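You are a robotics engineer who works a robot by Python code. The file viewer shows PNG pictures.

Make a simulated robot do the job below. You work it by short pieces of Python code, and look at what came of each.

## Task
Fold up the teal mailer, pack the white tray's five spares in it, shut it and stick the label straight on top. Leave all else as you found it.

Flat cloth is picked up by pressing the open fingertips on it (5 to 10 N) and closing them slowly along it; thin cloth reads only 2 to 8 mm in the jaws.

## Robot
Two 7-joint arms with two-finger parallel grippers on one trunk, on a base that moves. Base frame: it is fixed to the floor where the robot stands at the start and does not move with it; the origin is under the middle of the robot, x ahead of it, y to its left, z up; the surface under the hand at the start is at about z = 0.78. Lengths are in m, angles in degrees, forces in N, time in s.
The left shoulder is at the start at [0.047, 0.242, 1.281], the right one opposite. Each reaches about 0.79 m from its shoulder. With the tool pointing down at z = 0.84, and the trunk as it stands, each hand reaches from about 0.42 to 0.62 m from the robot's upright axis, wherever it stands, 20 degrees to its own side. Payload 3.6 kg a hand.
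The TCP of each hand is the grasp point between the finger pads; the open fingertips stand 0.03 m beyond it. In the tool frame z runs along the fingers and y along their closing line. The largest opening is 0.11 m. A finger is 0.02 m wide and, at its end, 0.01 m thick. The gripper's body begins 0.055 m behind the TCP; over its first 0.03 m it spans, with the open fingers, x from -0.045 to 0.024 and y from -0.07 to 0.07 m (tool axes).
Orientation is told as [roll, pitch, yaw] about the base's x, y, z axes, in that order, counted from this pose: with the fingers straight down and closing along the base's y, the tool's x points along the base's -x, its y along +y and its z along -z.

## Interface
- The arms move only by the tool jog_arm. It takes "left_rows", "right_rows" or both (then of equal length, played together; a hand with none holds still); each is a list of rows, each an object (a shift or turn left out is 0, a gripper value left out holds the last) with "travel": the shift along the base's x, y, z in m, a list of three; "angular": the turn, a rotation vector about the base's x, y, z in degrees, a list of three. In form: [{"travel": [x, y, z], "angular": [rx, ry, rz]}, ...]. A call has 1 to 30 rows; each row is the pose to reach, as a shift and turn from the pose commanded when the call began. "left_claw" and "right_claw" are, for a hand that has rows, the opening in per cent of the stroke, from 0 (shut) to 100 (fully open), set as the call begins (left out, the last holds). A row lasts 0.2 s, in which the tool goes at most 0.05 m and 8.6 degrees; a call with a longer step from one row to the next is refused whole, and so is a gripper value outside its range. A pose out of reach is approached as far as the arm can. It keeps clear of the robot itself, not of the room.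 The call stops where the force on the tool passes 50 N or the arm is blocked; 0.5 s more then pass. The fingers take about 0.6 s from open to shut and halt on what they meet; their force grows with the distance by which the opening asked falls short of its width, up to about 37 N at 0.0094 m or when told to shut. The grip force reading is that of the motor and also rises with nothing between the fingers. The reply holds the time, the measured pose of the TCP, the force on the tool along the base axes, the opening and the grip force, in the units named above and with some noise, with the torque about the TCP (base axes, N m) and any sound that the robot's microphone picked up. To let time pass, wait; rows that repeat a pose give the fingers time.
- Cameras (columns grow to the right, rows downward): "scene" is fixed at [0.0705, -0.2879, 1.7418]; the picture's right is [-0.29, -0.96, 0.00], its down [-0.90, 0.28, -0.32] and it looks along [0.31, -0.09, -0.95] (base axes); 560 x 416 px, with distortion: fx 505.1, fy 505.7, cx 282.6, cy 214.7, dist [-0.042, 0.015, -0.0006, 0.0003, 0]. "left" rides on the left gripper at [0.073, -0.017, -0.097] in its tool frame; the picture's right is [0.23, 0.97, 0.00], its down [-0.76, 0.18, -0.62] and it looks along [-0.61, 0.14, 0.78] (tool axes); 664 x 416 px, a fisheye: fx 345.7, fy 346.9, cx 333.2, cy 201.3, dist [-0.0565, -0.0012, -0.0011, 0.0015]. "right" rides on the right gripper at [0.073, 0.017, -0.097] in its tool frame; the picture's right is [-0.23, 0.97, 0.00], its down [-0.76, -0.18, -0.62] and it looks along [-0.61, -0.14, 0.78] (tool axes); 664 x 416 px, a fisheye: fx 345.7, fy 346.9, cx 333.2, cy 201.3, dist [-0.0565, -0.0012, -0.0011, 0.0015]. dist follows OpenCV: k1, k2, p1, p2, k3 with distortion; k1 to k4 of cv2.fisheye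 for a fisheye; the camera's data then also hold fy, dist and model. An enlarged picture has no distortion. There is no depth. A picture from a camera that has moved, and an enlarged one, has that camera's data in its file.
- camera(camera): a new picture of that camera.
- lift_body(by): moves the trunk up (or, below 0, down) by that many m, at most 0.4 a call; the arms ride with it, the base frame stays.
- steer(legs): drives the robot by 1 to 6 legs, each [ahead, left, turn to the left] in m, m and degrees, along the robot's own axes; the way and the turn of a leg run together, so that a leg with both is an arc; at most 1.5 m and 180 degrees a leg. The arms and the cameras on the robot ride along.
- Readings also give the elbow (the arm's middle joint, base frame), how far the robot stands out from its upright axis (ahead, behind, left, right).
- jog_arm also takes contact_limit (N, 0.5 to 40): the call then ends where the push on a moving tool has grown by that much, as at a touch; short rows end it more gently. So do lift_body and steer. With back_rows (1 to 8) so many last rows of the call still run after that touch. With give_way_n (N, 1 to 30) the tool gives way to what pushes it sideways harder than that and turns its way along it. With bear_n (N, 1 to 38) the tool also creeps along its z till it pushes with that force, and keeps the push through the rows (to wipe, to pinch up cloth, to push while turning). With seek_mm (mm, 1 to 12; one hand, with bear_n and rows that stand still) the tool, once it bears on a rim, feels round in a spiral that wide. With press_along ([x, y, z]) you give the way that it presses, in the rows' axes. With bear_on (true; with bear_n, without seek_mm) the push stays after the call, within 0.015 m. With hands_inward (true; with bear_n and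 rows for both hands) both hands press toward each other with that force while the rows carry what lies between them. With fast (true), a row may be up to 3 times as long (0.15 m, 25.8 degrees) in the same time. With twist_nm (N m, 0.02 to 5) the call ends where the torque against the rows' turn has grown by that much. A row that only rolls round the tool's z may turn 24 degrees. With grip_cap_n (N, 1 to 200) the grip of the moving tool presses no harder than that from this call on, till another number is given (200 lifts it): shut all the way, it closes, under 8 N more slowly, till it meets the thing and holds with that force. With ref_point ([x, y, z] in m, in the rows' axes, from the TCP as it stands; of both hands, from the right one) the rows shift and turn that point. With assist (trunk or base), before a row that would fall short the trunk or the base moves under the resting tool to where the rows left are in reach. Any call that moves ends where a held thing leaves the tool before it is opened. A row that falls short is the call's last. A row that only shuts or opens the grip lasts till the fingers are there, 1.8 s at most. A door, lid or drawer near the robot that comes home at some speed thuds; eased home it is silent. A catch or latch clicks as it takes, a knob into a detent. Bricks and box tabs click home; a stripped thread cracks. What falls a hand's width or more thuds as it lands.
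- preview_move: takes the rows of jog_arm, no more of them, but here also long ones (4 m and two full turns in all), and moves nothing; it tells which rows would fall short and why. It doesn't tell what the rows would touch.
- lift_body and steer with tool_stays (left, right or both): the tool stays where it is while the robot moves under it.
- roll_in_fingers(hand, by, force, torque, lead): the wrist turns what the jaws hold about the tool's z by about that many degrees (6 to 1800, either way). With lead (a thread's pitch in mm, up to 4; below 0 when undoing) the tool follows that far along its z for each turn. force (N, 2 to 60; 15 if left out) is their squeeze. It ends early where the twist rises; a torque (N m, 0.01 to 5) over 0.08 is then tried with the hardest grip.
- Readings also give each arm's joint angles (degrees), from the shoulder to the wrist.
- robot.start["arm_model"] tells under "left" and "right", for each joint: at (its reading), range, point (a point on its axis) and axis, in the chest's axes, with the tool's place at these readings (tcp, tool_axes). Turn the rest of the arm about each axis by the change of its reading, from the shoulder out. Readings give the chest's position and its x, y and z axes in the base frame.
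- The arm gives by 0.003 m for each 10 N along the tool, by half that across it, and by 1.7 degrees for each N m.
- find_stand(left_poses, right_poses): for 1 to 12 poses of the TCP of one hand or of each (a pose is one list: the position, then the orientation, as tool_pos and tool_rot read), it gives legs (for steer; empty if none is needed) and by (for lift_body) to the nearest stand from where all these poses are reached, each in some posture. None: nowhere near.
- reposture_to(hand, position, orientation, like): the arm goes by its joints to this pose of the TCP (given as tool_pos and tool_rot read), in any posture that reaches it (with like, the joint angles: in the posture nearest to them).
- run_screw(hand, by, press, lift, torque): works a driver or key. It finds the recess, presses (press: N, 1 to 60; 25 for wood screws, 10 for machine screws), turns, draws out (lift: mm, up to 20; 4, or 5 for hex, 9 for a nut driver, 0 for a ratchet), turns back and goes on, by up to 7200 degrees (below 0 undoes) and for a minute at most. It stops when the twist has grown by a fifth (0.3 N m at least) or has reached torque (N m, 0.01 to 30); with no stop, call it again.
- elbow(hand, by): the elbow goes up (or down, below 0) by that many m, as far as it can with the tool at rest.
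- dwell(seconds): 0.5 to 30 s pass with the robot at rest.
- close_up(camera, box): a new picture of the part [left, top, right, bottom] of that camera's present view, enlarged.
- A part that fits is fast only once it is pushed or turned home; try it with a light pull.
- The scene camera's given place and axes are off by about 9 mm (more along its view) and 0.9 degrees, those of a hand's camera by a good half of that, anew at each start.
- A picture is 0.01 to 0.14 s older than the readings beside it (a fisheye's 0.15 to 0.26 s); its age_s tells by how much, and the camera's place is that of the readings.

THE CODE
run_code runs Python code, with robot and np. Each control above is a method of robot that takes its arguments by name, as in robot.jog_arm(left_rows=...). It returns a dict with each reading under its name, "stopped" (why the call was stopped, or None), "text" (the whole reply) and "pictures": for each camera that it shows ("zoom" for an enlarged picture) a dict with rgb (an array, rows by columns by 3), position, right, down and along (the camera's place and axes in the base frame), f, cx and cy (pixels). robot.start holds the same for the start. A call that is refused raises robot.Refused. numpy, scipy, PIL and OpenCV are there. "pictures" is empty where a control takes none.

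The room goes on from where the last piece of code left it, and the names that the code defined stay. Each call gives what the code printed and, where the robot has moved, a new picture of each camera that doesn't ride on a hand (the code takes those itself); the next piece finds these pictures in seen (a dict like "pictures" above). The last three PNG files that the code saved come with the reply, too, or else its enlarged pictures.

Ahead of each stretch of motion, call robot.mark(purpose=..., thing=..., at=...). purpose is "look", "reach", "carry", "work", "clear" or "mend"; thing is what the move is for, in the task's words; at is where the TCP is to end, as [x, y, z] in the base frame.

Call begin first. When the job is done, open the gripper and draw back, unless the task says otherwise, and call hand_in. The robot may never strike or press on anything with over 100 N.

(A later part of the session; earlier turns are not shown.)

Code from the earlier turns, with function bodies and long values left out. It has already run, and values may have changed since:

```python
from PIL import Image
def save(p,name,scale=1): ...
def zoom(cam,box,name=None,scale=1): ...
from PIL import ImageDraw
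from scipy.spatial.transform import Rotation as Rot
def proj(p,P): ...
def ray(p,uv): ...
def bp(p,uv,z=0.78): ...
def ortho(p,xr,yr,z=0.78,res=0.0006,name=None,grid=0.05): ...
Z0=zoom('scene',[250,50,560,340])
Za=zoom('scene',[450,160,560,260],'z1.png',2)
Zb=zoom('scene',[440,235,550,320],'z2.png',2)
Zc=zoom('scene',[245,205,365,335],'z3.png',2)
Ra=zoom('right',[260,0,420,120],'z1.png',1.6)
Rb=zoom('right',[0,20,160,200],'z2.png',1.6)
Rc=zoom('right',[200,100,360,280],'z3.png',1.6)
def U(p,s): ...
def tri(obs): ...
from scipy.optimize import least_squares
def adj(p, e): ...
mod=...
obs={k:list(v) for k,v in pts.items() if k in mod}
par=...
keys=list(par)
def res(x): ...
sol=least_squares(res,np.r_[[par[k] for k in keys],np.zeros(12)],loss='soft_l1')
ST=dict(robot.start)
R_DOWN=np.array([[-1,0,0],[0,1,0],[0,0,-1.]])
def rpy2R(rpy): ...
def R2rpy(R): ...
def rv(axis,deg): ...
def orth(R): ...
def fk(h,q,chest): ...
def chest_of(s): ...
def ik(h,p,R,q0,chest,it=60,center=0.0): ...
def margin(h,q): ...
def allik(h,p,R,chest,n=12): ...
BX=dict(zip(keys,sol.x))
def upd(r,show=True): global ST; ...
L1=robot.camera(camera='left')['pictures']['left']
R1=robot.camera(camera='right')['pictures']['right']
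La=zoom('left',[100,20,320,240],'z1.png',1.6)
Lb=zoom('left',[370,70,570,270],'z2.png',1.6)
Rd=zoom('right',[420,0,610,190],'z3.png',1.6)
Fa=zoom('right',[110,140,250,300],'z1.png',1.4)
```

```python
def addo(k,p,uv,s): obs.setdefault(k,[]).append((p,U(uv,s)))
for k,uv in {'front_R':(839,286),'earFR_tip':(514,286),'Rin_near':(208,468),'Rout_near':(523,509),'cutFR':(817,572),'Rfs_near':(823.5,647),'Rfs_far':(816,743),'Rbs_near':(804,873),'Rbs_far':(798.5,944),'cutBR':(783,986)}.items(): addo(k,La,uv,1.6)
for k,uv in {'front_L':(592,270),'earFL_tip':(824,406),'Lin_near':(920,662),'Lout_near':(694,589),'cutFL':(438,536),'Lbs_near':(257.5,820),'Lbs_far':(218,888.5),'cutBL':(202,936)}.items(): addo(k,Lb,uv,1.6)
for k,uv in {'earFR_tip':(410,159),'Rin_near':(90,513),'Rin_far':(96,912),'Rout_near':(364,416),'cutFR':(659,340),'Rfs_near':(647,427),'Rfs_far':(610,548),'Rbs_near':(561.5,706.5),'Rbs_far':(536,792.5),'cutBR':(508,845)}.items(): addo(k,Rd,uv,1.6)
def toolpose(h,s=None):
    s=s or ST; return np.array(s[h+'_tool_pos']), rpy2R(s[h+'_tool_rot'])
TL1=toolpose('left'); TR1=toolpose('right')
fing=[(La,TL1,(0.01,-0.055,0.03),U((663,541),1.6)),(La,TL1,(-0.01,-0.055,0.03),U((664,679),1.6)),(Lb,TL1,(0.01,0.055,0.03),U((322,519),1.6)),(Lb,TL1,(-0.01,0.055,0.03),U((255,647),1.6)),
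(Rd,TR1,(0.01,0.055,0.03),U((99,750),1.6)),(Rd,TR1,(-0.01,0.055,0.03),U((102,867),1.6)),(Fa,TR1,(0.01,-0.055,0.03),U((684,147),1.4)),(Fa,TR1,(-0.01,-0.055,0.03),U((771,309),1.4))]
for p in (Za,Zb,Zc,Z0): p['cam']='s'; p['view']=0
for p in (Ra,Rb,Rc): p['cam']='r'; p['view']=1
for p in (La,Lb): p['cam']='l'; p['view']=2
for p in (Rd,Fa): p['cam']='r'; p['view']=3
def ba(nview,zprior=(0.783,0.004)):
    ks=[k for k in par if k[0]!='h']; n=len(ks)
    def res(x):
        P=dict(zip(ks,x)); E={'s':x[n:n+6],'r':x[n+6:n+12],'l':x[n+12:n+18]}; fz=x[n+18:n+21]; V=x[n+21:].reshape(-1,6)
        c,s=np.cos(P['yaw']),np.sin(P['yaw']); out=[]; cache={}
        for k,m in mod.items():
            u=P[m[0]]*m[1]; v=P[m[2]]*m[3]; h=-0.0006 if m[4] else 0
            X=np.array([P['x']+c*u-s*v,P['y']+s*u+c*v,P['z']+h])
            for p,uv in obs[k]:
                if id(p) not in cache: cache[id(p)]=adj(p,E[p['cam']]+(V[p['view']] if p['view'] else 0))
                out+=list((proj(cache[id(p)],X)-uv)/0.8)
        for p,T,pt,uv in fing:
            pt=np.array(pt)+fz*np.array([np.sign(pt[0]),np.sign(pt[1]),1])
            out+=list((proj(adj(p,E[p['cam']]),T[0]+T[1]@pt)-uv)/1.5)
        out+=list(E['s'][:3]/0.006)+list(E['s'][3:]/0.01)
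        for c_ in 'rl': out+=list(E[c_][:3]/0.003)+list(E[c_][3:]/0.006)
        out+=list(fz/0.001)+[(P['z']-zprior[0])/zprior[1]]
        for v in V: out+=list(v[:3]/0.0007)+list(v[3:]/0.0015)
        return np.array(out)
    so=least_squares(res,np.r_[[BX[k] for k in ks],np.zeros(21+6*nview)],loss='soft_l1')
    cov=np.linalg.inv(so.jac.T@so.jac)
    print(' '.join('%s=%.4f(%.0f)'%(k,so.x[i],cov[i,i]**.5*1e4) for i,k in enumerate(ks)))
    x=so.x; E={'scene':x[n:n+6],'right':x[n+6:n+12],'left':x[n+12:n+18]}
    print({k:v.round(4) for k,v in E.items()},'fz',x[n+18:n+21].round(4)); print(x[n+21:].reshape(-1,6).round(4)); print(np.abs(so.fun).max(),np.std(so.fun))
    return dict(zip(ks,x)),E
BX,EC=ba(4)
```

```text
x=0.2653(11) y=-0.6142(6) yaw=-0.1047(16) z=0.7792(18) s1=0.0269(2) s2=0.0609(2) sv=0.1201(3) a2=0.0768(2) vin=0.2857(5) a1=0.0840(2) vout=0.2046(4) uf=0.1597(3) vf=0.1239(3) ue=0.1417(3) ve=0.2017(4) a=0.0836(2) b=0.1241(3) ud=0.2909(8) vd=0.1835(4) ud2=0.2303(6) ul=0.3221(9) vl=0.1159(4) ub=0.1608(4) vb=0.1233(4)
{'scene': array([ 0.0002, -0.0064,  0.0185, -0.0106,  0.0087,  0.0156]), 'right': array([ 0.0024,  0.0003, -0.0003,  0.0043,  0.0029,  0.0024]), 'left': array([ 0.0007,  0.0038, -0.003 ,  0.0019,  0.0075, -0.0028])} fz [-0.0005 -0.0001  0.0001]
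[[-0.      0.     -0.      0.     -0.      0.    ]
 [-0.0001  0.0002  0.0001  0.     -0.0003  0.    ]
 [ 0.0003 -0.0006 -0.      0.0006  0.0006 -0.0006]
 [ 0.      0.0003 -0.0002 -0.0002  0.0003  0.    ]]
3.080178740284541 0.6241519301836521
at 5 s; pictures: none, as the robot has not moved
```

```python
from scipy.spatial.transform import Slerp
class Box: pass
B=Box(); B.o=np.array([BX['x'],BX['y'],0.777]); B.R=rv([0,0,1],np.degrees(BX['yaw']))
def W(p): return B.o+B.R@np.asarray(p,float)
def Wi(P): return B.R.T@(np.asarray(P,float)-B.o)
def WR(R): return B.R@R
UU,VV,WW=np.eye(3)
def Rt(yaw=0,*tilts):
    # box-frame tool orientation: yaw about w, then tilts (axis,deg) about box axes
    R=rv(WW,yaw)@R_DOWN
    for a,d in tilts: R=rv(a,d)@R
    return R
def pose(pt,R,off=(0,0,0)):
    # box-frame point pt is where the tool-frame point off goes
    return W(np.asarray(pt,float)-R@np.asarray(off,float)),WR(R)
CMD={h:toolpose(h) for h in('left','right')}
def resync(h):
    p,R=toolpose(h); F=np.array(ST[h+'_force'])
    if np.linalg.norm(F)>2.5:
        z=R[:,2]; Fz=(F@z)*z; p=p-Fz*0.0003-(F-Fz)*0.00015
    CMD[h]=(p,R)
def ang(R1,R2): return np.degrees(Rot.from_matrix(R1@R2.T).magnitude())
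def lerp(a,b,t):
    return a[0]+(b[0]-a[0])*t, Rot.from_rotvec(Rot.from_matrix(b[1]@a[1].T).as_rotvec()*t).as_matrix()@a[1]
def dense(start,wps,step=0.035,astep=7.0,blend=0.0,n=None,ease=True):
    P=[start]+list(wps)
    if blend>0 and len(P)>2:
        Q=[P[0]]
        for i in range(1,len(P)-1):
            d0=np.linalg.norm(P[i][0]-P[i-1][0]); d1=np.linalg.norm(P[i+1][0]-P[i][0])
            a=lerp(P[i],P[i-1],min(0.5,blend/max(d0,1e-6))); b=lerp(P[i],P[i+1],min(0.5,blend/max(d1,1e-6)))
            for t in np.linspace(0,1,6): Q.append(lerp(lerp(a,P[i],t),lerp(P[i],b,t),t))
        P=Q+[P[-1]]
    c=np.array([max(np.linalg.norm(b[0]-a[0])/step,ang(a[1],b[1])/astep,1e-6) for a,b in zip(P[:-1],P[1:])])
    s=np.r_[0,np.cumsum(c)]; N=n or int(np.ceil(s[-1]-1e-6+(1 if ease and s[-1]>2 else 0))); N=max(N,1)
    wgt=np.ones(N)
    if ease and N>2: wgt[0]=wgt[-1]=0.5
    out=[]
    for x in np.cumsum(wgt)/wgt.sum()*s[-1]:
        i=min(np.searchsorted(s,x,side='right')-1,len(c)-1); out.append(lerp(P[i],P[i+1],min(1,(x-s[i])/c[i])))
    return out
def rows_of(h,poses):
    p0,R0=CMD[h]
    return [{'travel':[float(x) for x in p-p0],'angular':[float(x) for x in Rot.from_matrix(R@R0.T).as_rotvec(degrees=True)]} for p,R in poses]
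def status(hs=('left','right')):
    for h in hs:
        p,R=toolpose(h)
        print(h,'uvw',Wi(p).round(4),'rpy',R2rpy(B.R.T@R).round(1),'F',(B.R.T@np.array(ST[h+'_force'])).round(1),'M',(B.R.T@np.array(ST[h+'_moment'])).round(2),'grip',ST[h+'_grip_width'],ST[h+'_grasp_force'],'err',((p-CMD[h][0])@B.R*1000).round(1),'q',np.round(ST[h+'_joint angles']).astype(int))
def extra(r):
    skip=('time_s','left_','right_','trunk travel','robot x','stands out','chest ')
    t=[x for x in r['text'].split('\n') if x and not x.startswith(skip)]
    if t: print('  >>',' | '.join(t))
def play(left=None,right=None,lc=None,rc=None,quiet=False,**kw):
    n=max(len(left or []),len(right or [])); i=0
    D={h:list(x)+[x[-1]]*(n-len(x)) for h,x in(('left',left),('right',right)) if x}
    nch=int(np.ceil(n/30)); sz=int(np.ceil(n/nch))
    while i<n:
        a=dict(kw)
        for h in D: a[h+'_rows']=rows_of(h,D[h][i:i+sz])
        if lc is not None: a['left_claw']=float(lc)
        if rc is not None: a['right_claw']=float(rc)
        r=upd(robot.jog_arm(**a),False); extra(r)
        for h in D:
            CMD[h]=D[h][min(i+sz,n)-1]
            if r['stopped'] or 'bear_n' in kw or 'give_way_n' in kw or np.linalg.norm(CMD[h][0]-toolpose(h)[0])>0.012: resync(h)
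        if r['stopped']: print('STOPPED',r['stopped']); break
        i+=sz
    if not quiet: status(D.keys())
    return r
def go(left=None,right=None,step=0.035,astep=7.0,blend=0.03,hold=0,ease=True,**kw):
    D={h:x for h,x in(('left',left),('right',right)) if x}
    n=max(len(dense(CMD[h],x,step,astep,blend,ease=ease)) for h,x in D.items())
    D={h:dense(CMD[h],x,step,astep,blend,n=n,ease=ease) for h,x in D.items()}
    for h in D: D[h]+= [D[h][-1]]*hold
    return play(**D,**kw)
def prev(left=None,right=None,blend=0.03):
    D={h:x for h,x in(('left',left),('right',right)) if x}
    n=min(30,max(len(dense(CMD[h],x,0.035,7,blend)) for h,x in D.items()))
    r=robot.preview_move(**{h+'_rows':rows_of(h,dense(CMD[h],x,0.035,7,blend,n=n)) for h,x in D.items()})
    print('preview:',r['text'][:700]); return r
def mark(purpose,thing,ps): robot.mark(purpose=purpose,thing=thing,at=[round(float(x),4) for x in ps[0]])
def pic(c):
    p=robot.camera(camera=c)['pictures'][c]; return adj(p,EC[c])
def czoom(c,box,name=None,scale=1.6):
    return adj(zoom(c,[int(round(b)) for b in box],name,scale),EC[c])
def zoom_at(c,pt,half,name=None,scale=1.6):
    p=pic(c); uv=proj(p,W(pt)); H,Wd=p['rgb'].shape[:2]
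    x=np.clip(uv[0],half,Wd-half); y=np.clip(uv[1],min(half,H/2),max(H-half,H/2))
    return czoom(c,[x-half,max(0,y-half),x+half,min(H,y+half)],name,scale)
def simpath(h,wps,q0=None,start=None):
    q=np.array(q0 if q0 is not None else ST[h+'_joint angles'],float); ch=chest_of(ST); worst=0; mm=999
    for p,R in dense(start or CMD[h],wps,0.03,8):
        q,e,P=ik(h,p,R,q,ch,it=25,center=0.15); worst=max(worst,e); mm=min(mm,margin(h,q))
    print(h,'end q',q.round(0),'worst err %.4f min margin %.0f'%(worst,mm),'elbow',Wi(P[3]).round(2)); return q
ch=chest_of(ST)
TIP=(0,0,0.03)
holdL=pose((0,0.12,0.012),Rt(0),TIP)
simpath('left',[holdL])
Rf=Rt(90,(VV,-2.7)); print(Rf.round(2))
# right hand at yaw 90: tool y points along -u, so the outer finger is at tool y=+0.055
preR=pose((-0.168,-0.05,0.03),Rf,(0,0.055,0.03))
print(Wi(preR[0]), Wi(preR[0]+preR[1]@np.array([0,-0.055,0.03])))
for q,m,el in allik('right',*preR,ch): print(q.round(0),round(m),Wi(el).round(2))
prev(left=[holdL]); prev(right=[preR])
```

```text
left end q [ 55.  26. -83.  83.  82. -90.  87.] worst err 0.0000 min margin 26 elbow [-0.16  0.35  0.32]
[[-0.   -1.    0.05]
 [-1.    0.    0.  ]
 [-0.   -0.05 -1.  ]]
[-0.11447425 -0.05        0.06255755] [-0.05812211 -0.05        0.03518171]
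[  46.   21.  -84.  104.   75. -107.   25.] 40 [-0.19 -0.33  0.28]
[  17.    9.  -50.  104.   61. -130.    9.] 32 [-0.3  -0.27  0.2 ]
[  4.  -7. -32. 104. 124. 132.  71.] 16 [-0.37 -0.19  0.2 ]
[  62.   20. -103.  104. -156.   92.  155.] 8 [-0.14 -0.33  0.34]
[  95.   -2. -143.  104. -123.   47. -165.] 4 [-0.08 -0.22  0.48]
preview: every row is in reach
preview: right hand would fall short: row 10, 11, 12, 13, 14 (row 10: the arm would meet the other arm; short by 0.02 m and 5.0 degrees; the last pose is in reach with the trunk moved by 0.1 m; with assist the robot looks for a place from which the rows are in reach)
at 5 s; pictures: scene
```

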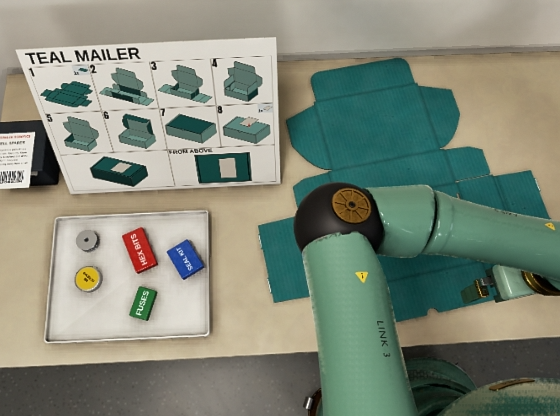

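```python
holdL=pose((0,0.12,0.008),Rt(0),TIP)
mark('reach','teal mailer (hold its floor down)',holdL)
go(left=[pose((0,0.12,0.06),Rt(0),TIP),holdL],blend=0.04)
mark('work','teal mailer (hold its floor down)',pose((0,0.12,0.002),Rt(0),TIP))
play(left=[holdL]*3,bear_n=22,bear_on=True)
L2=pic('left'); save(L2,'l.png',1.5)
```

```text
>> left joints allow a turn about the tool's z of: [260.0, -80.0]
left uvw [-0.0019  0.1244  0.0372] rpy [ 0.   0.1 -0. ] F [-0.5  0.8  1.2] M [-0.01 -0.02 -0.01] grip 0.11 0.1 err [-1.9  4.4 -0.8] q [  66   26 -101   83   87  -77   87]
  >> left joints allow a turn about the tool's z of: [250.0, -80.0]
left uvw [-0.0018  0.1229  0.0355] rpy [ 0.1  0.  -0. ] F [-5.3  4.3 24.4] M [0.15 0.13 0.06] grip 0.11 0.0 err [-0.8  0.6  7.3] q [  66   25 -101   82   87  -76   87]
at 9 s; pictures: scene, l.png
```

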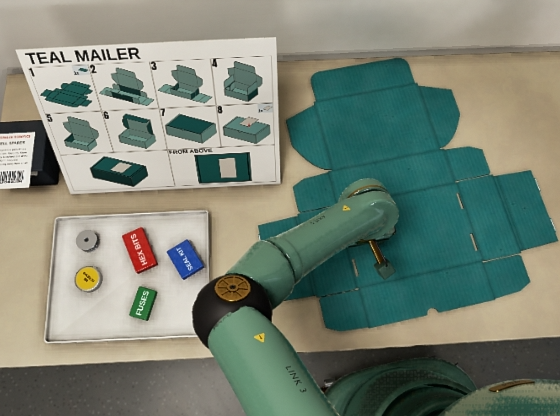

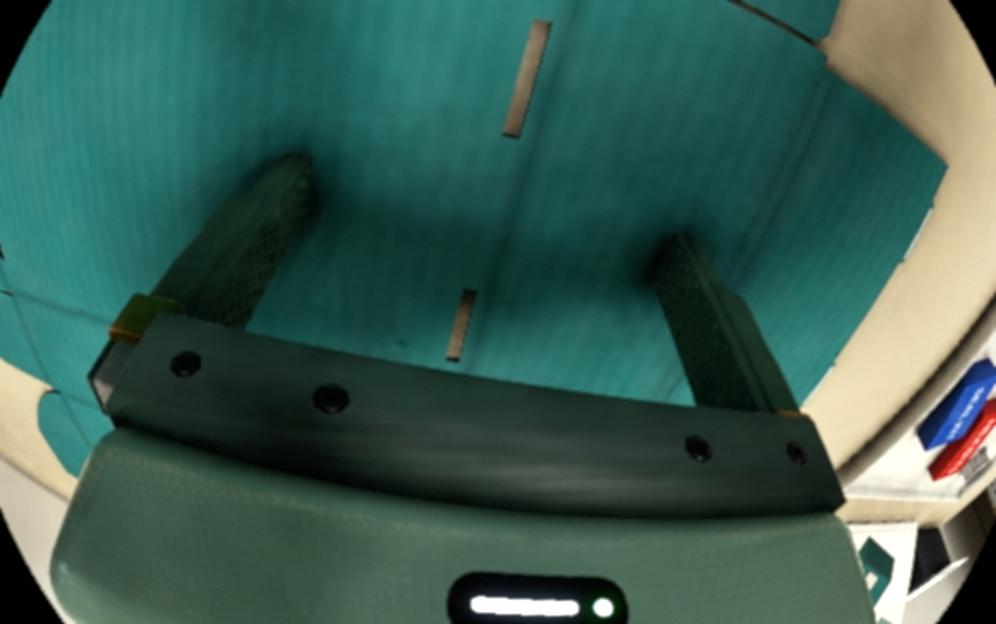

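```python
print(ST['robot x, y, heading'],ST['chest position'],ST['chest axes'],ST['right_tool_pos'],ST['right_tool_rot'])
print(TR1[0],TL1[0])
print(La['position'],TL1[0]+TL1[1]@np.array([0.073,-0.017,-0.097]))
print(Rd['position'],TR1[0]+TR1[1]@np.array([0.073,0.017,-0.097]))
for i in range(4):
    r=robot.camera(camera='left'); print(r['pictures']['left']['position'], [k for k in r.keys()])
p,R=toolpose('left'); print(p+R@np.array([0.073,-0.017,-0.097]))
Lc=zoom('left',[250,0,450,260],'z1.png',1.6)
```

```text
[-0.1687, -0.5715, -6.4] [-0.1455, -0.5739, 1.282] [[0.9911, -0.1109, -0.0736], [0.1112, 0.9938, 0.0001], [0.0732, -0.0083, 0.9973]] [0.1412, -0.9973, 1.0088] [0.0, -0.1, -6.4]
[ 0.1424 -0.9981  1.0069] [ 0.1033 -0.6568  0.9859]
[ 0.029  -0.6652  1.0821] [ 0.02882224 -0.6658932   1.08284007]
[ 0.073  -0.9742  1.1038] [ 0.07174991 -0.97306871  1.1039    ]
[ 0.2024 -0.5015  0.9101] ['stopped', 'text', 'taken', 'pictures']
[ 0.2024 -0.5015  0.9101] ['stopped', 'text', 'taken', 'pictures']
[ 0.2024 -0.5015  0.9101] ['stopped', 'text', 'taken', 'pictures']
[ 0.2024 -0.5015  0.9101] ['stopped', 'text', 'taken', 'pictures']
[ 0.20200522 -0.50124464  0.90947018]
at 9 s; pictures: z1.png
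```

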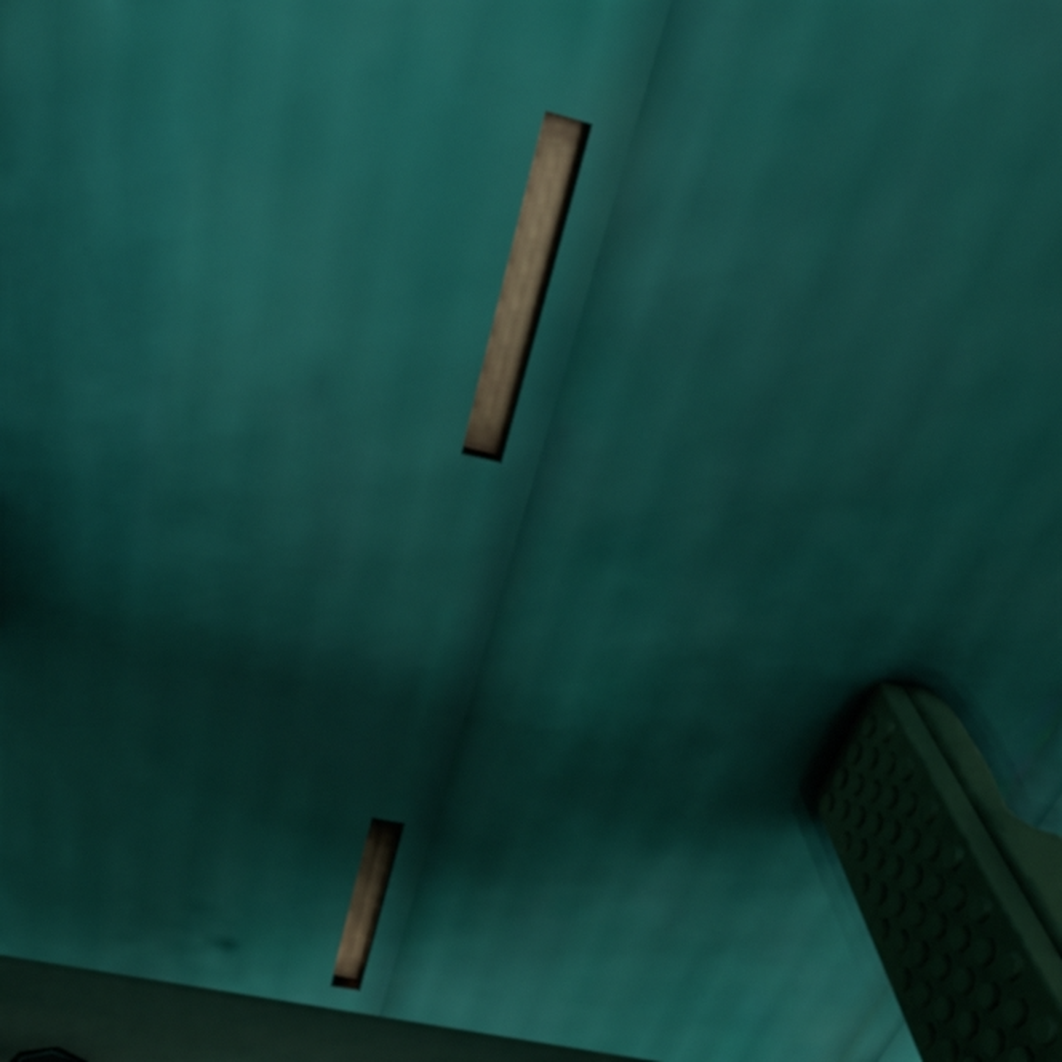

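```python
Lc['cam']='l'; Lc['view']=4
for k,uv in {'Lfs_near':(569,118),'Lfs_far':(481.5,458),'Lbs_near':(388,820.5),'Lbs_far':(345,988.5)}.items(): addo(k,Lc,uv,1.6)
BX,EC=ba(5,(0.7826,0.0005))
B.o=np.array([BX['x'],BX['y'],0.780]); B.R=rv([0,0,1],np.degrees(BX['yaw']))
OUT=(0,0.055,0.03)
preR=pose((-0.170,-0.05,0.04),Rf,OUT)
mark('reach','teal mailer (front wall edge)',preR)
r=upd(robot.reposture_to(hand='right',position=[float(x) for x in preR[0]],orientation=[float(x) for x in R2rpy(preR[1])],like=[50,21,-88,104,76,-103,25]),False); extra(r)
CMD['right']=preR; status()
R2=pic('right'); save(R2,'r.png',1.5)
```

```text
x=0.2642(8) y=-0.6137(5) yaw=-0.1047(16) z=0.7824(5) s1=0.0267(1) s2=0.0609(2) sv=0.1200(2) a2=0.0767(2) vin=0.2855(5) a1=0.0839(2) vout=0.2044(4) uf=0.1596(3) vf=0.1238(3) ue=0.1416(3) ve=0.2015(4) a=0.0835(2) b=0.1240(3) ud=0.2906(8) vd=0.1833(4) ud2=0.2301(6) ul=0.3218(9) vl=0.1158(4) ub=0.1606(4) vb=0.1232(4)
{'scene': array([ 0.0002, -0.0063,  0.0159, -0.0106,  0.0087,  0.0156]), 'right': array([ 0.0024,  0.0009, -0.003 ,  0.0045,  0.003 ,  0.0026]), 'left': array([ 0.0007,  0.0043, -0.0057,  0.0014,  0.0076, -0.0028])} fz [-0.0004  0.0008 -0.0002]
[[-0.     -0.     -0.     -0.      0.      0.    ]
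 [-0.0002  0.0005 -0.0001 -0.0001 -0.0005 -0.0002]
 [ 0.0008 -0.0001 -0.0002  0.0003  0.0008 -0.0005]
 [ 0.0002  0.0005 -0.0003 -0.0003  0.0007  0.0002]
 [-0.0004 -0.0008  0.0001  0.0003 -0.0002 -0.0001]]
2.657033216845182 0.6324262708130255
left uvw [-0.0005  0.1224  0.0325] rpy [ 0.1  0.  -0. ] F [-5.6  3.3 20.9] M [ 0.12  0.15 -0.01] grip 0.11 0.0 err [-0.7  0.5  7.3] q [  66   25 -101   82   87  -77   87]
right uvw [-0.1165 -0.05    0.0716] rpy [-2.8 -0.1 89.9] F [-0.4 -0.3  0.5] M [ 0.   -0.03  0.  ] grip 0.1099 0.0 err [ 0. -0. -1.] q [  52   22  -89  106   78 -105   28]
at 15 s; pictures: scene, r.png
```

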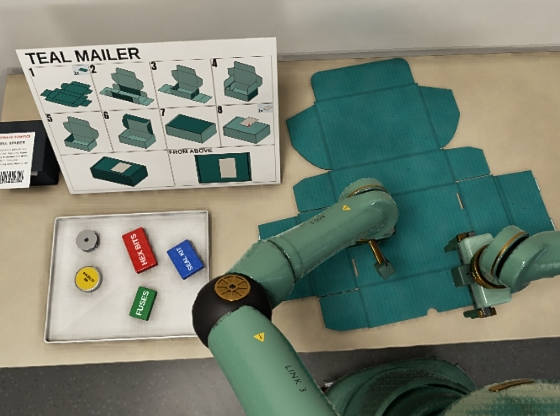

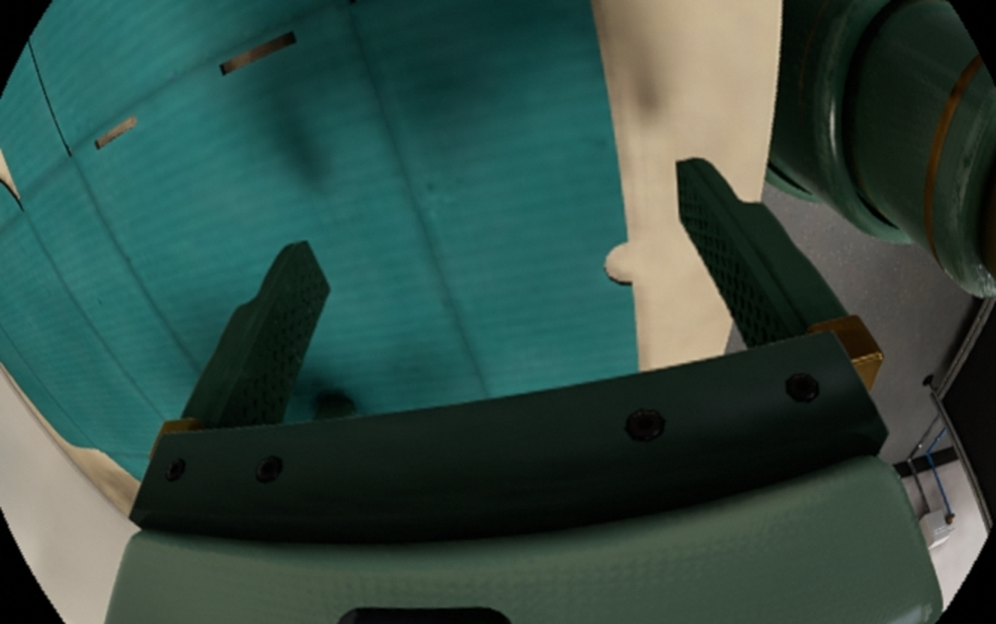

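```python
def bpb(p,uv,w): return Wi(bp(p,uv,B.o[2]+w))
for uv in [(597,40),(611,130),(625,230),(637,330)]: print(bpb(R2,U(uv,1.5),0.002).round(4))
print(bpb(R2,U((295,37),1.5),0.0025).round(4),bpb(R2,U((222,70),1.5),0.0025).round(4))
t1=pose((-0.165,-0.05,0.004),Rf,OUT); t2=pose((-0.165,-0.05,-0.003),Rf,OUT)
mark('reach','teal mailer (front wall edge)',pose((-0.165,-0.05,0.0),Rf,OUT))
go(right=[t1],step=0.02)
play(right=dense(t1,[t2],n=7,ease=False),contact_limit=2.0)
def tip(h,off): p,R=toolpose(h); return Wi(p+R@np.array(off))
print(tip('right',OUT))
R3=zoom_at('right',(-0.163,-0.05,0.0),50,'z1.png')
```

```text
[-0.157  -0.0924  0.002 ]
[-0.1565 -0.0596  0.002 ]
[-0.1567 -0.0183  0.002 ]
[-0.1578  0.0342  0.002 ]
[-0.0594 -0.1206  0.0025] [-0.0259 -0.1208  0.0025]
  >> right joints allow a turn about the tool's z of: [180.0, -200.0]
right uvw [-0.1116 -0.0503  0.0383] rpy [-2.7  0.  89.9] F [ 0.   0.  -0.2] M [-0.01 -0.02  0.  ] grip 0.1099 0.0 err [-0.1 -0.3  1.7] q [ 48  20 -90 100  72 -99  23]
  >> right joints allow a turn about the tool's z of: [180.0, -200.0] | stopped in row 6 (right hand): the force on the tool changed by as much as was asked; the commanded pose now lies on the row's line, as far along as the tool got
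STOPPED stopped in row 6 (right hand): the force on the tool changed by as much as was asked; the commanded pose now lies on the row's line, as far along as the tool got
right uvw [-0.1114 -0.0495  0.0336] rpy [-2.7 -0.1 89.9] F [0.4 0.1 0.3] M [ 0.01 -0.02  0.04] grip 0.1099 0.0 err [0. 0. 0.] q [ 48  20 -90  99  72 -98  22]
[-0.16490602 -0.04933541  0.0010425 ]
at 17 s; pictures: scene, z1.png
```

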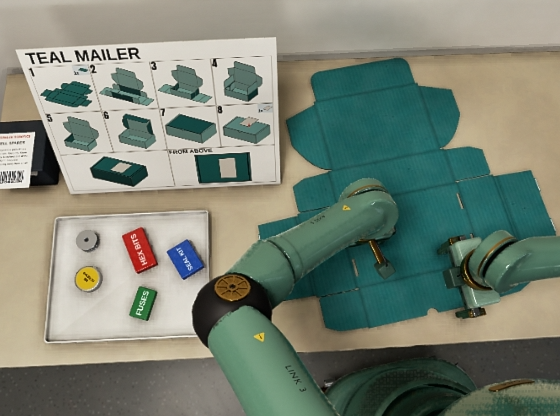

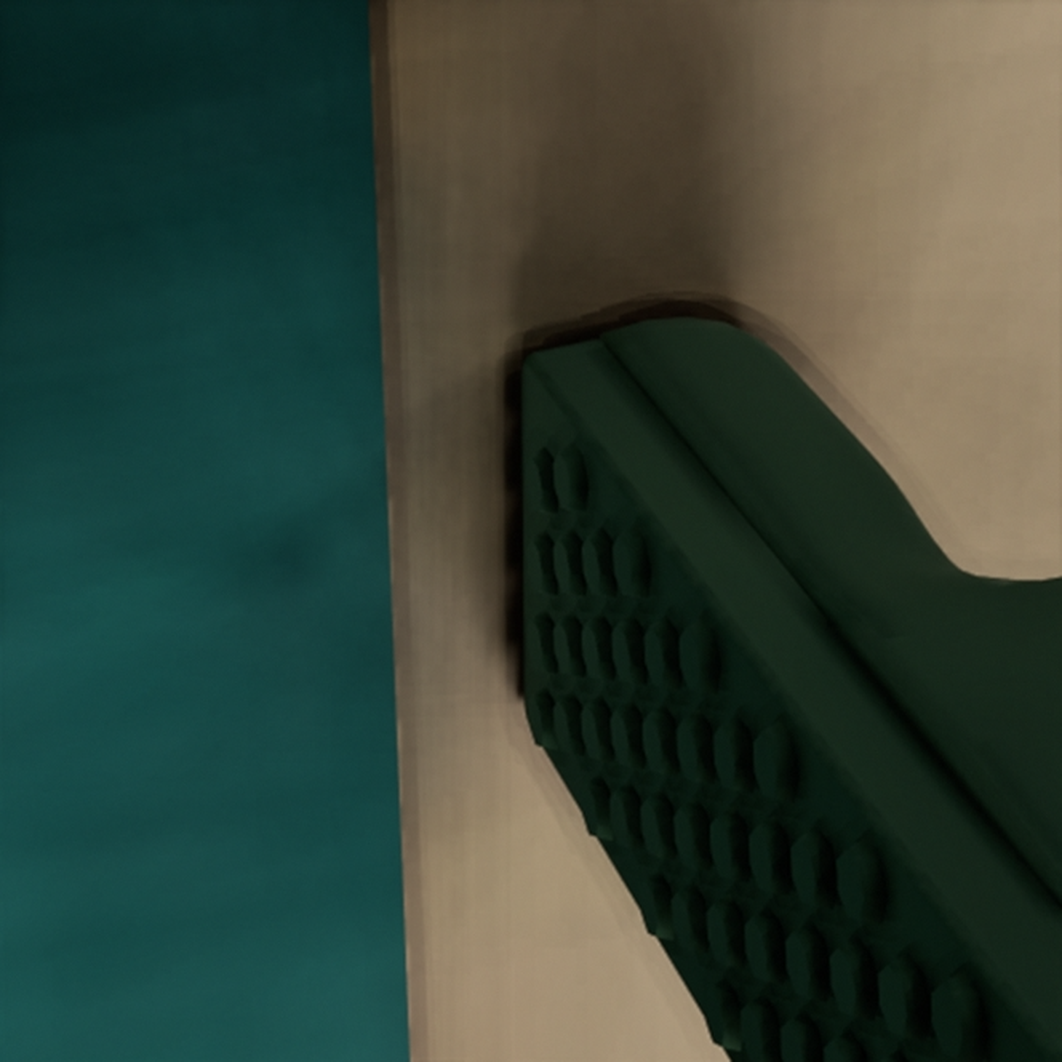

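```python
a=CMD['right']; 
mark('work','teal mailer (front wall)',pose((-0.155,-0.05,0.026),Rf,OUT))
b=(a[0]+B.R@np.array([0.004,0,-0.0006]),a[1]); c=(a[0]+B.R@np.array([0.013,0,-0.0006]),a[1])
play(right=[b]+dense(b,[c],n=8,ease=False),contact_limit=5.0)
print(tip('right',OUT)); status(['left'])
R3=zoom_at('right',(-0.163,-0.05,0.0),50,'z1.png')
```

```text
>> right joints allow a turn about the tool's z of: [180.0, -200.0] | stopped in row 7 (right hand): the force on the tool changed by as much as was asked; the commanded pose now lies on the row's line, as far along as the tool got
STOPPED stopped in row 7 (right hand): the force on the tool changed by as much as was asked; the commanded pose now lies on the row's line, as far along as the tool got
right uvw [-0.1038 -0.0519  0.0321] rpy [-2.4  0.1 90. ] F [-0.8 -0.6 -0.3] M [-0.01  0.08 -0.01] grip 0.1099 0.0 err [0. 0. 0.] q [ 49  20 -89  98  73 -98  20]
[-0.15748153 -0.05196166 -0.0001768 ]
left uvw [0.0014 0.1233 0.0334] rpy [-0.  -0.1  0.1] F [-1.9  3.1 22. ] M [0.12 0.05 0.08] grip 0.11 0.1 err [1.2 1.5 8.2] q [  66   25 -101   82   87  -76   87]
at 19 s; pictures: scene, z1.png
```

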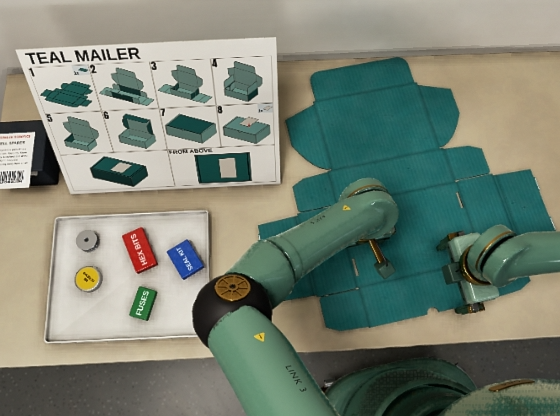

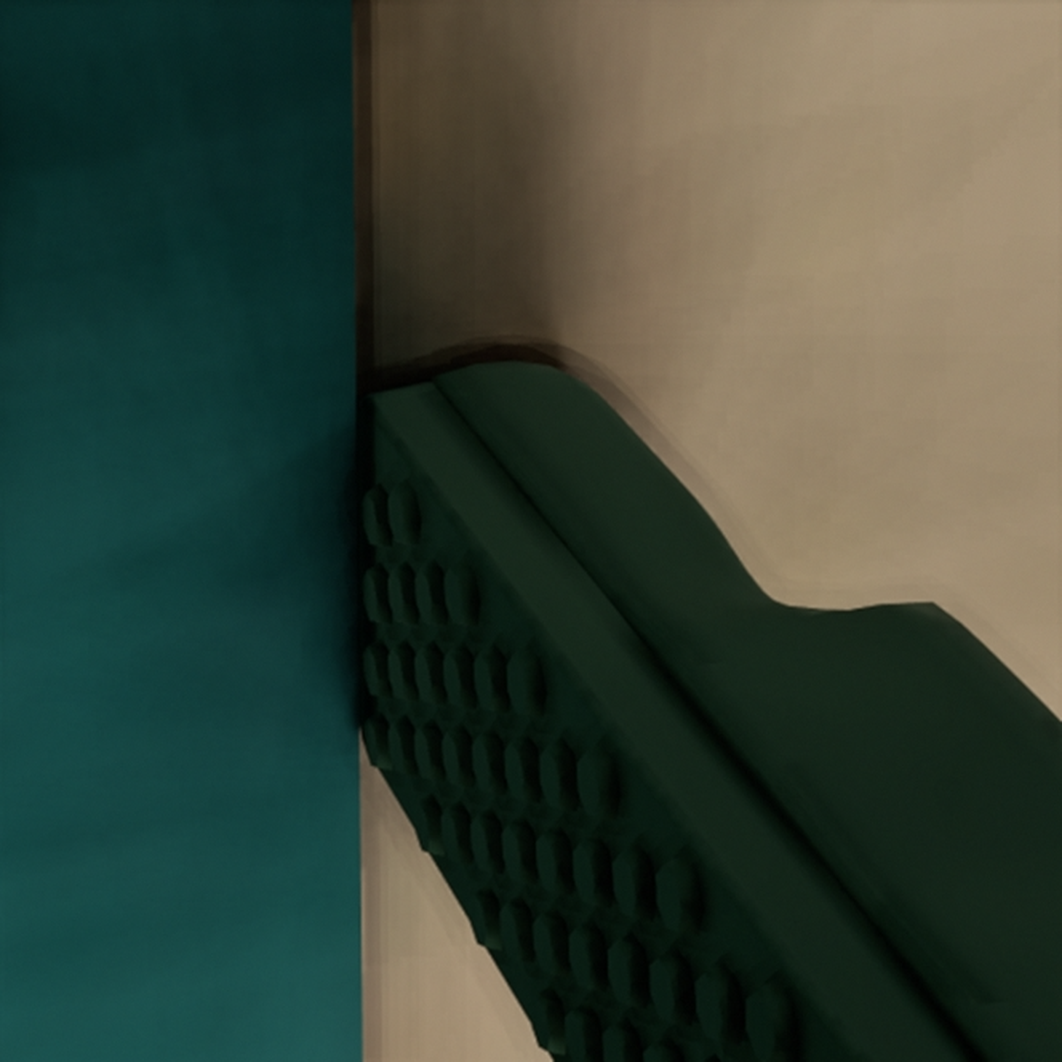

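```python
a=CMD['right']; Lw=0.076
arc=[(a[0]+B.R@np.array([Lw*(1-np.cos(t)),0,Lw*np.sin(t)]),a[1]) for t in np.radians([0,0,2,5,9,13,17,21,25,25,25,25])]
r=play(right=arc,bear_n=6,press_along=[float(x) for x in B.R@UU])
print(r['text'])
print(tip('right',OUT)); status(['left'])
R3=zoom_at('right',tip('right',OUT),50,'z1.png'); R2=pic('right'); save(R2,'r.png',1.5)
```

```text
>> right joints allow a turn about the tool's z of: [180.0, -190.0]
right uvw [-0.0848 -0.0511  0.0646] rpy [-2.9 -0.1 90.1] F [ 0.4  0.9 -0.6] M [-0.01  0.04 -0.01] grip 0.1099 0.1 err [0. 0. 0.] q [  52   20  -88  100   78 -102   22]
time_s: 22.1
left_tool_pos: [0.279, -0.4914, 0.8134]
left_tool_rot: [0.0, -0.2, -5.6]
left_force: [-1.5, 3.1, 22.2]
left_mean force: [-1.2, 2.8, 22.44]
left_still pressing with: 22
left_moment: [0.19, 0.08, 0.21]
left_grip_width: 0.11
left_grasp_force: 0.0
left_joint angles: [65.8, 25.2, -101.0, 82.0, 86.9, -76.5, 87.2]
left_elbow: [0.1708, -0.2602, 1.1363]
right_tool_pos: [0.1746, -0.6557, 0.8446]
right_tool_rot: [-2.9, -0.1, 84.1]
right_force: [0.5, 0.9, -0.6]
right_mean force: [-0.13, 0.13, -0.2]
right_moment: [-0.01, 0.04, -0.01]
right_grip_width: 0.1099
right_grasp_force: 0.1
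right_joint angles: [52.5, 20.3, -87.6, 99.7, 77.8, -101.5, 21.8]
right_elbow: [0.0666, -0.9218, 1.0783]
right joints allow a turn about the tool's z of: [180.0, -190.0]
trunk travel left (down, up): [-0.396, 0.367]
robot x, y, heading: [-0.1687, -0.5716, -6.4]
stands out: [0.489, 0.292, 0.42, 0.379]
chest position: [-0.1432, -0.573, 1.2824]
chest axes: [[0.991, -0.111, -0.0744], [0.1114, 0.9938, 0.0002], [0.0739, -0.0085, 0.9972]]
[-0.13817646 -0.05114944  0.03185586]
left uvw [0.0019 0.1232 0.0334] rpy [ 0.  -0.2  0.4] F [-1.8  2.9 22.2] M [0.18 0.1  0.21] grip 0.11 0.0 err [1.8 1.3 8.2] q [  66   25 -101   82   87  -76   87]
at 22 s; pictures: scene, z1.png, r.png
```

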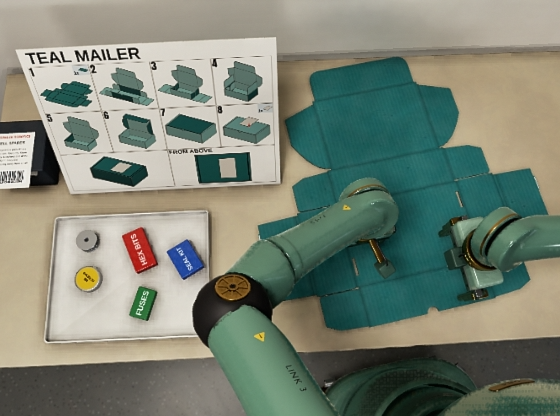

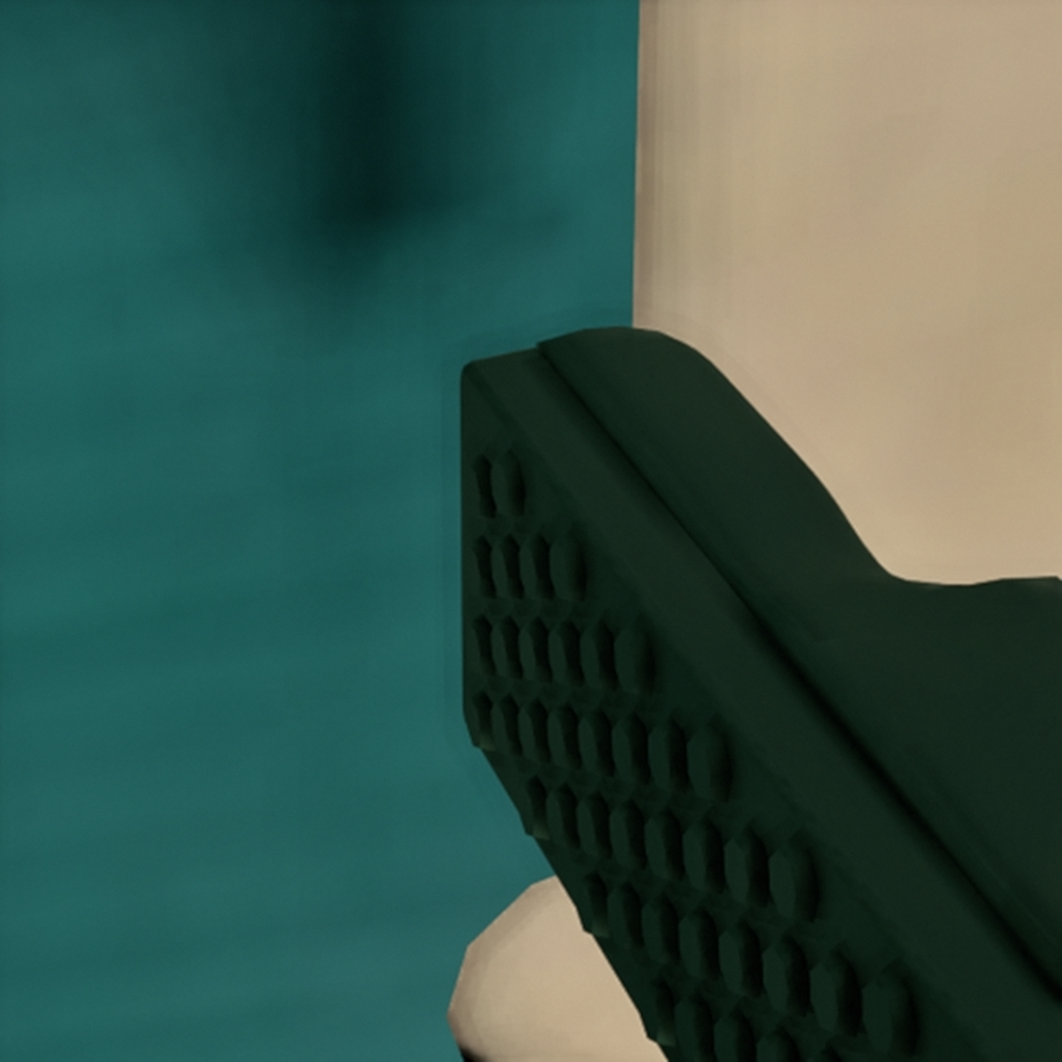

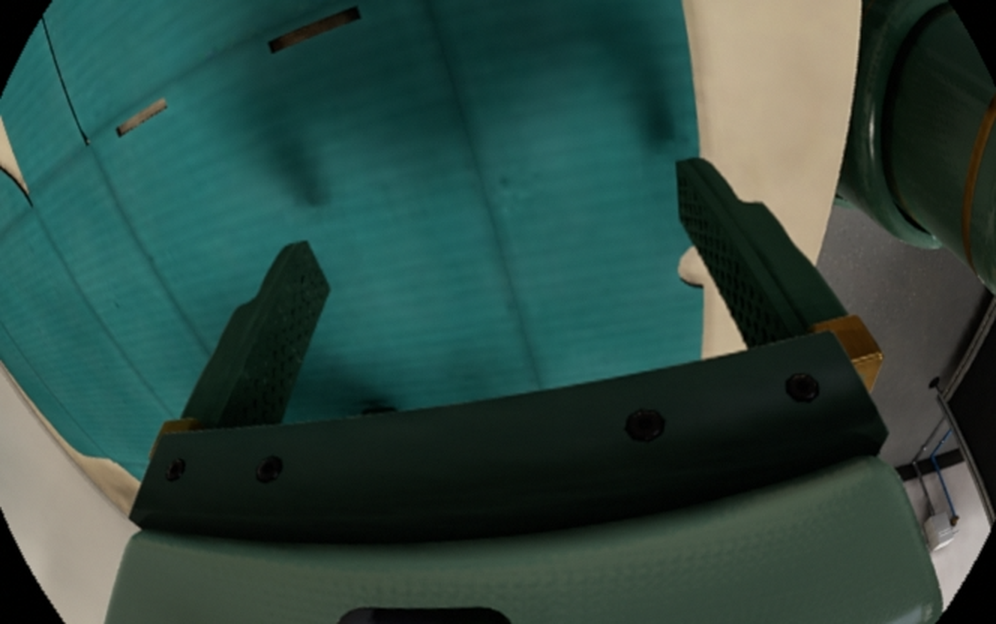

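```python
TH=0.0025
def hinge(P,pt,axis,deg):
    P=np.asarray(P,float); return (P-pt)@rv(axis,deg).T+pt
A0=dict(F=0,Bk=0,lid=0,tuck=0,eFR=0,eFL=0,eBR=0,eBL=0,oR=0,oL=0,sR=0,sL=0,iR=0,iL=0,dR=0,dL=0)
def panels(A,h=TH/2,top=TH):
    a=0.0835;b=0.124;bs=0.1268; out={}
    def P(l): return np.array([[x,y,top] for x,y in l])
    out['base']=P([(-a,-bs),(-a,bs),(a,bs),(a,-bs)])
    for su in(1,-1):
        for sv in(1,-1): out['slot%d%d'%(su,sv)]=P([(su*0.0267,sv*0.1178),(su*0.0609,sv*0.1178),(su*0.0609,sv*0.1222),(su*0.0267,sv*0.1222)])
    fF=lambda Q:hinge(Q,(-a,0,h),VV,A['F']); fB=lambda Q:hinge(Q,(a,0,h),VV,-A['Bk'])
    out['F']=fF(P([(-a,-b),(-0.1596,-b),(-0.1596,b),(-a,b)])); out['Bk']=fB(P([(a,-b),(0.1606,-b),(0.1606,b),(a,b)]))
    fl=lambda Q:fB(hinge(Q,(0.1606,0,h),VV,-A['lid']))
    out['lid']=fl(P([(0.1606,-0.1158),(0.3218,-0.1158),(0.3218,0.1158),(0.1606,0.1158)]))
    out['tuck']=fl(hinge(P([(0.3218,-0.112),(0.38,-0.112),(0.394,-0.098),(0.394,0.098),(0.38,0.112),(0.3218,0.112)]),(0.3218,0,h),VV,-A['tuck']))
    for s,n in((1,'L'),(-1,'R')):
        for su,m,f in((-1,'F',fF),(1,'B',fB)):
            out['e'+m+n]=f(hinge(P([(su*0.086,s*b),(su*0.086,s*0.198),(su*0.09,s*0.2015),(su*0.1416,s*0.2015),(su*0.155,s*0.179),(su*0.1575,s*b)]),(0,s*b,h),UU,s*A['e'+m+n]))
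        fo=lambda Q:hinge(Q,(0,s*bs,h),UU,s*A['o'+n]); fs=lambda Q:fo(hinge(Q,(0,s*0.2044,h),UU,s*A['s'+n])); fi=lambda Q:fs(hinge(Q,(0,s*0.2108,h),UU,s*A['i'+n]))
        out['o'+n]=fo(P([(-0.0839,s*bs),(-0.0839,s*0.2044),(0.0839,s*0.2044),(0.0839,s*bs)]))
        out['i'+n]=fi(P([(-0.079,s*0.2108),(-0.0767,s*0.2855),(-0.061,s*0.2855),(-0.059,s*0.2888),(-0.029,s*0.2888),(-0.027,s*0.2855),(0.027,s*0.2855),(0.029,s*0.2888),(0.059,s*0.2888),(0.061,s*0.2855),(0.0767,s*0.2855),(0.079,s*0.2108)]))
        out['d'+n]=fl(hinge(P([(0.163,s*0.1158),(0.168,s*0.133),(0.19,s*0.157),(0.2301,s*0.1833),(0.2906,s*0.1833),(0.318,s*0.1158)]),(0,s*0.1158,h),UU,s*A['d'+n]))
    return out
def overlay(p,A,name,scale=1.6,only=None,pts=None):
    im=Image.fromarray(np.asarray(p['rgb']).astype(np.uint8)); im=im.resize((int(im.width*scale),int(im.height*scale)),Image.LANCZOS); d=ImageDraw.Draw(im)
    for k,Q in panels(A).items():
        if only and not any(k.startswith(o) for o in only): continue
        for i in range(len(Q)):
            seg=np.linspace(Q[i],Q[(i+1)%len(Q)],12)@B.R.T+B.o
            if ((seg-p['position'])@p['along']).min()<0.005: continue
            uv=(proj(p,seg)+0.5)*scale-0.5
            if np.abs(uv).max()<1e4: d.line([tuple(x) for x in uv],fill=(255,60,60))
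    for x in (pts or []):
        uv=(proj(p,W(x))+0.5)*scale-0.5; d.ellipse([uv[0]-3,uv[1]-3,uv[0]+3,uv[1]+3],outline=(255,255,0))
    im.save(name)
AN=dict(A0)
S1=czoom('scene',[250,140,560,345]); overlay(S1,AN,'z1.png',2)
S2=czoom('scene',[300,270,380,340],'z2.png',2)
R4=czoom('right',[160,0,480,300]); overlay(R4,AN,'z3.png')
```

```text
at 22 s; pictures: z1.png, z2.png, z3.png
```

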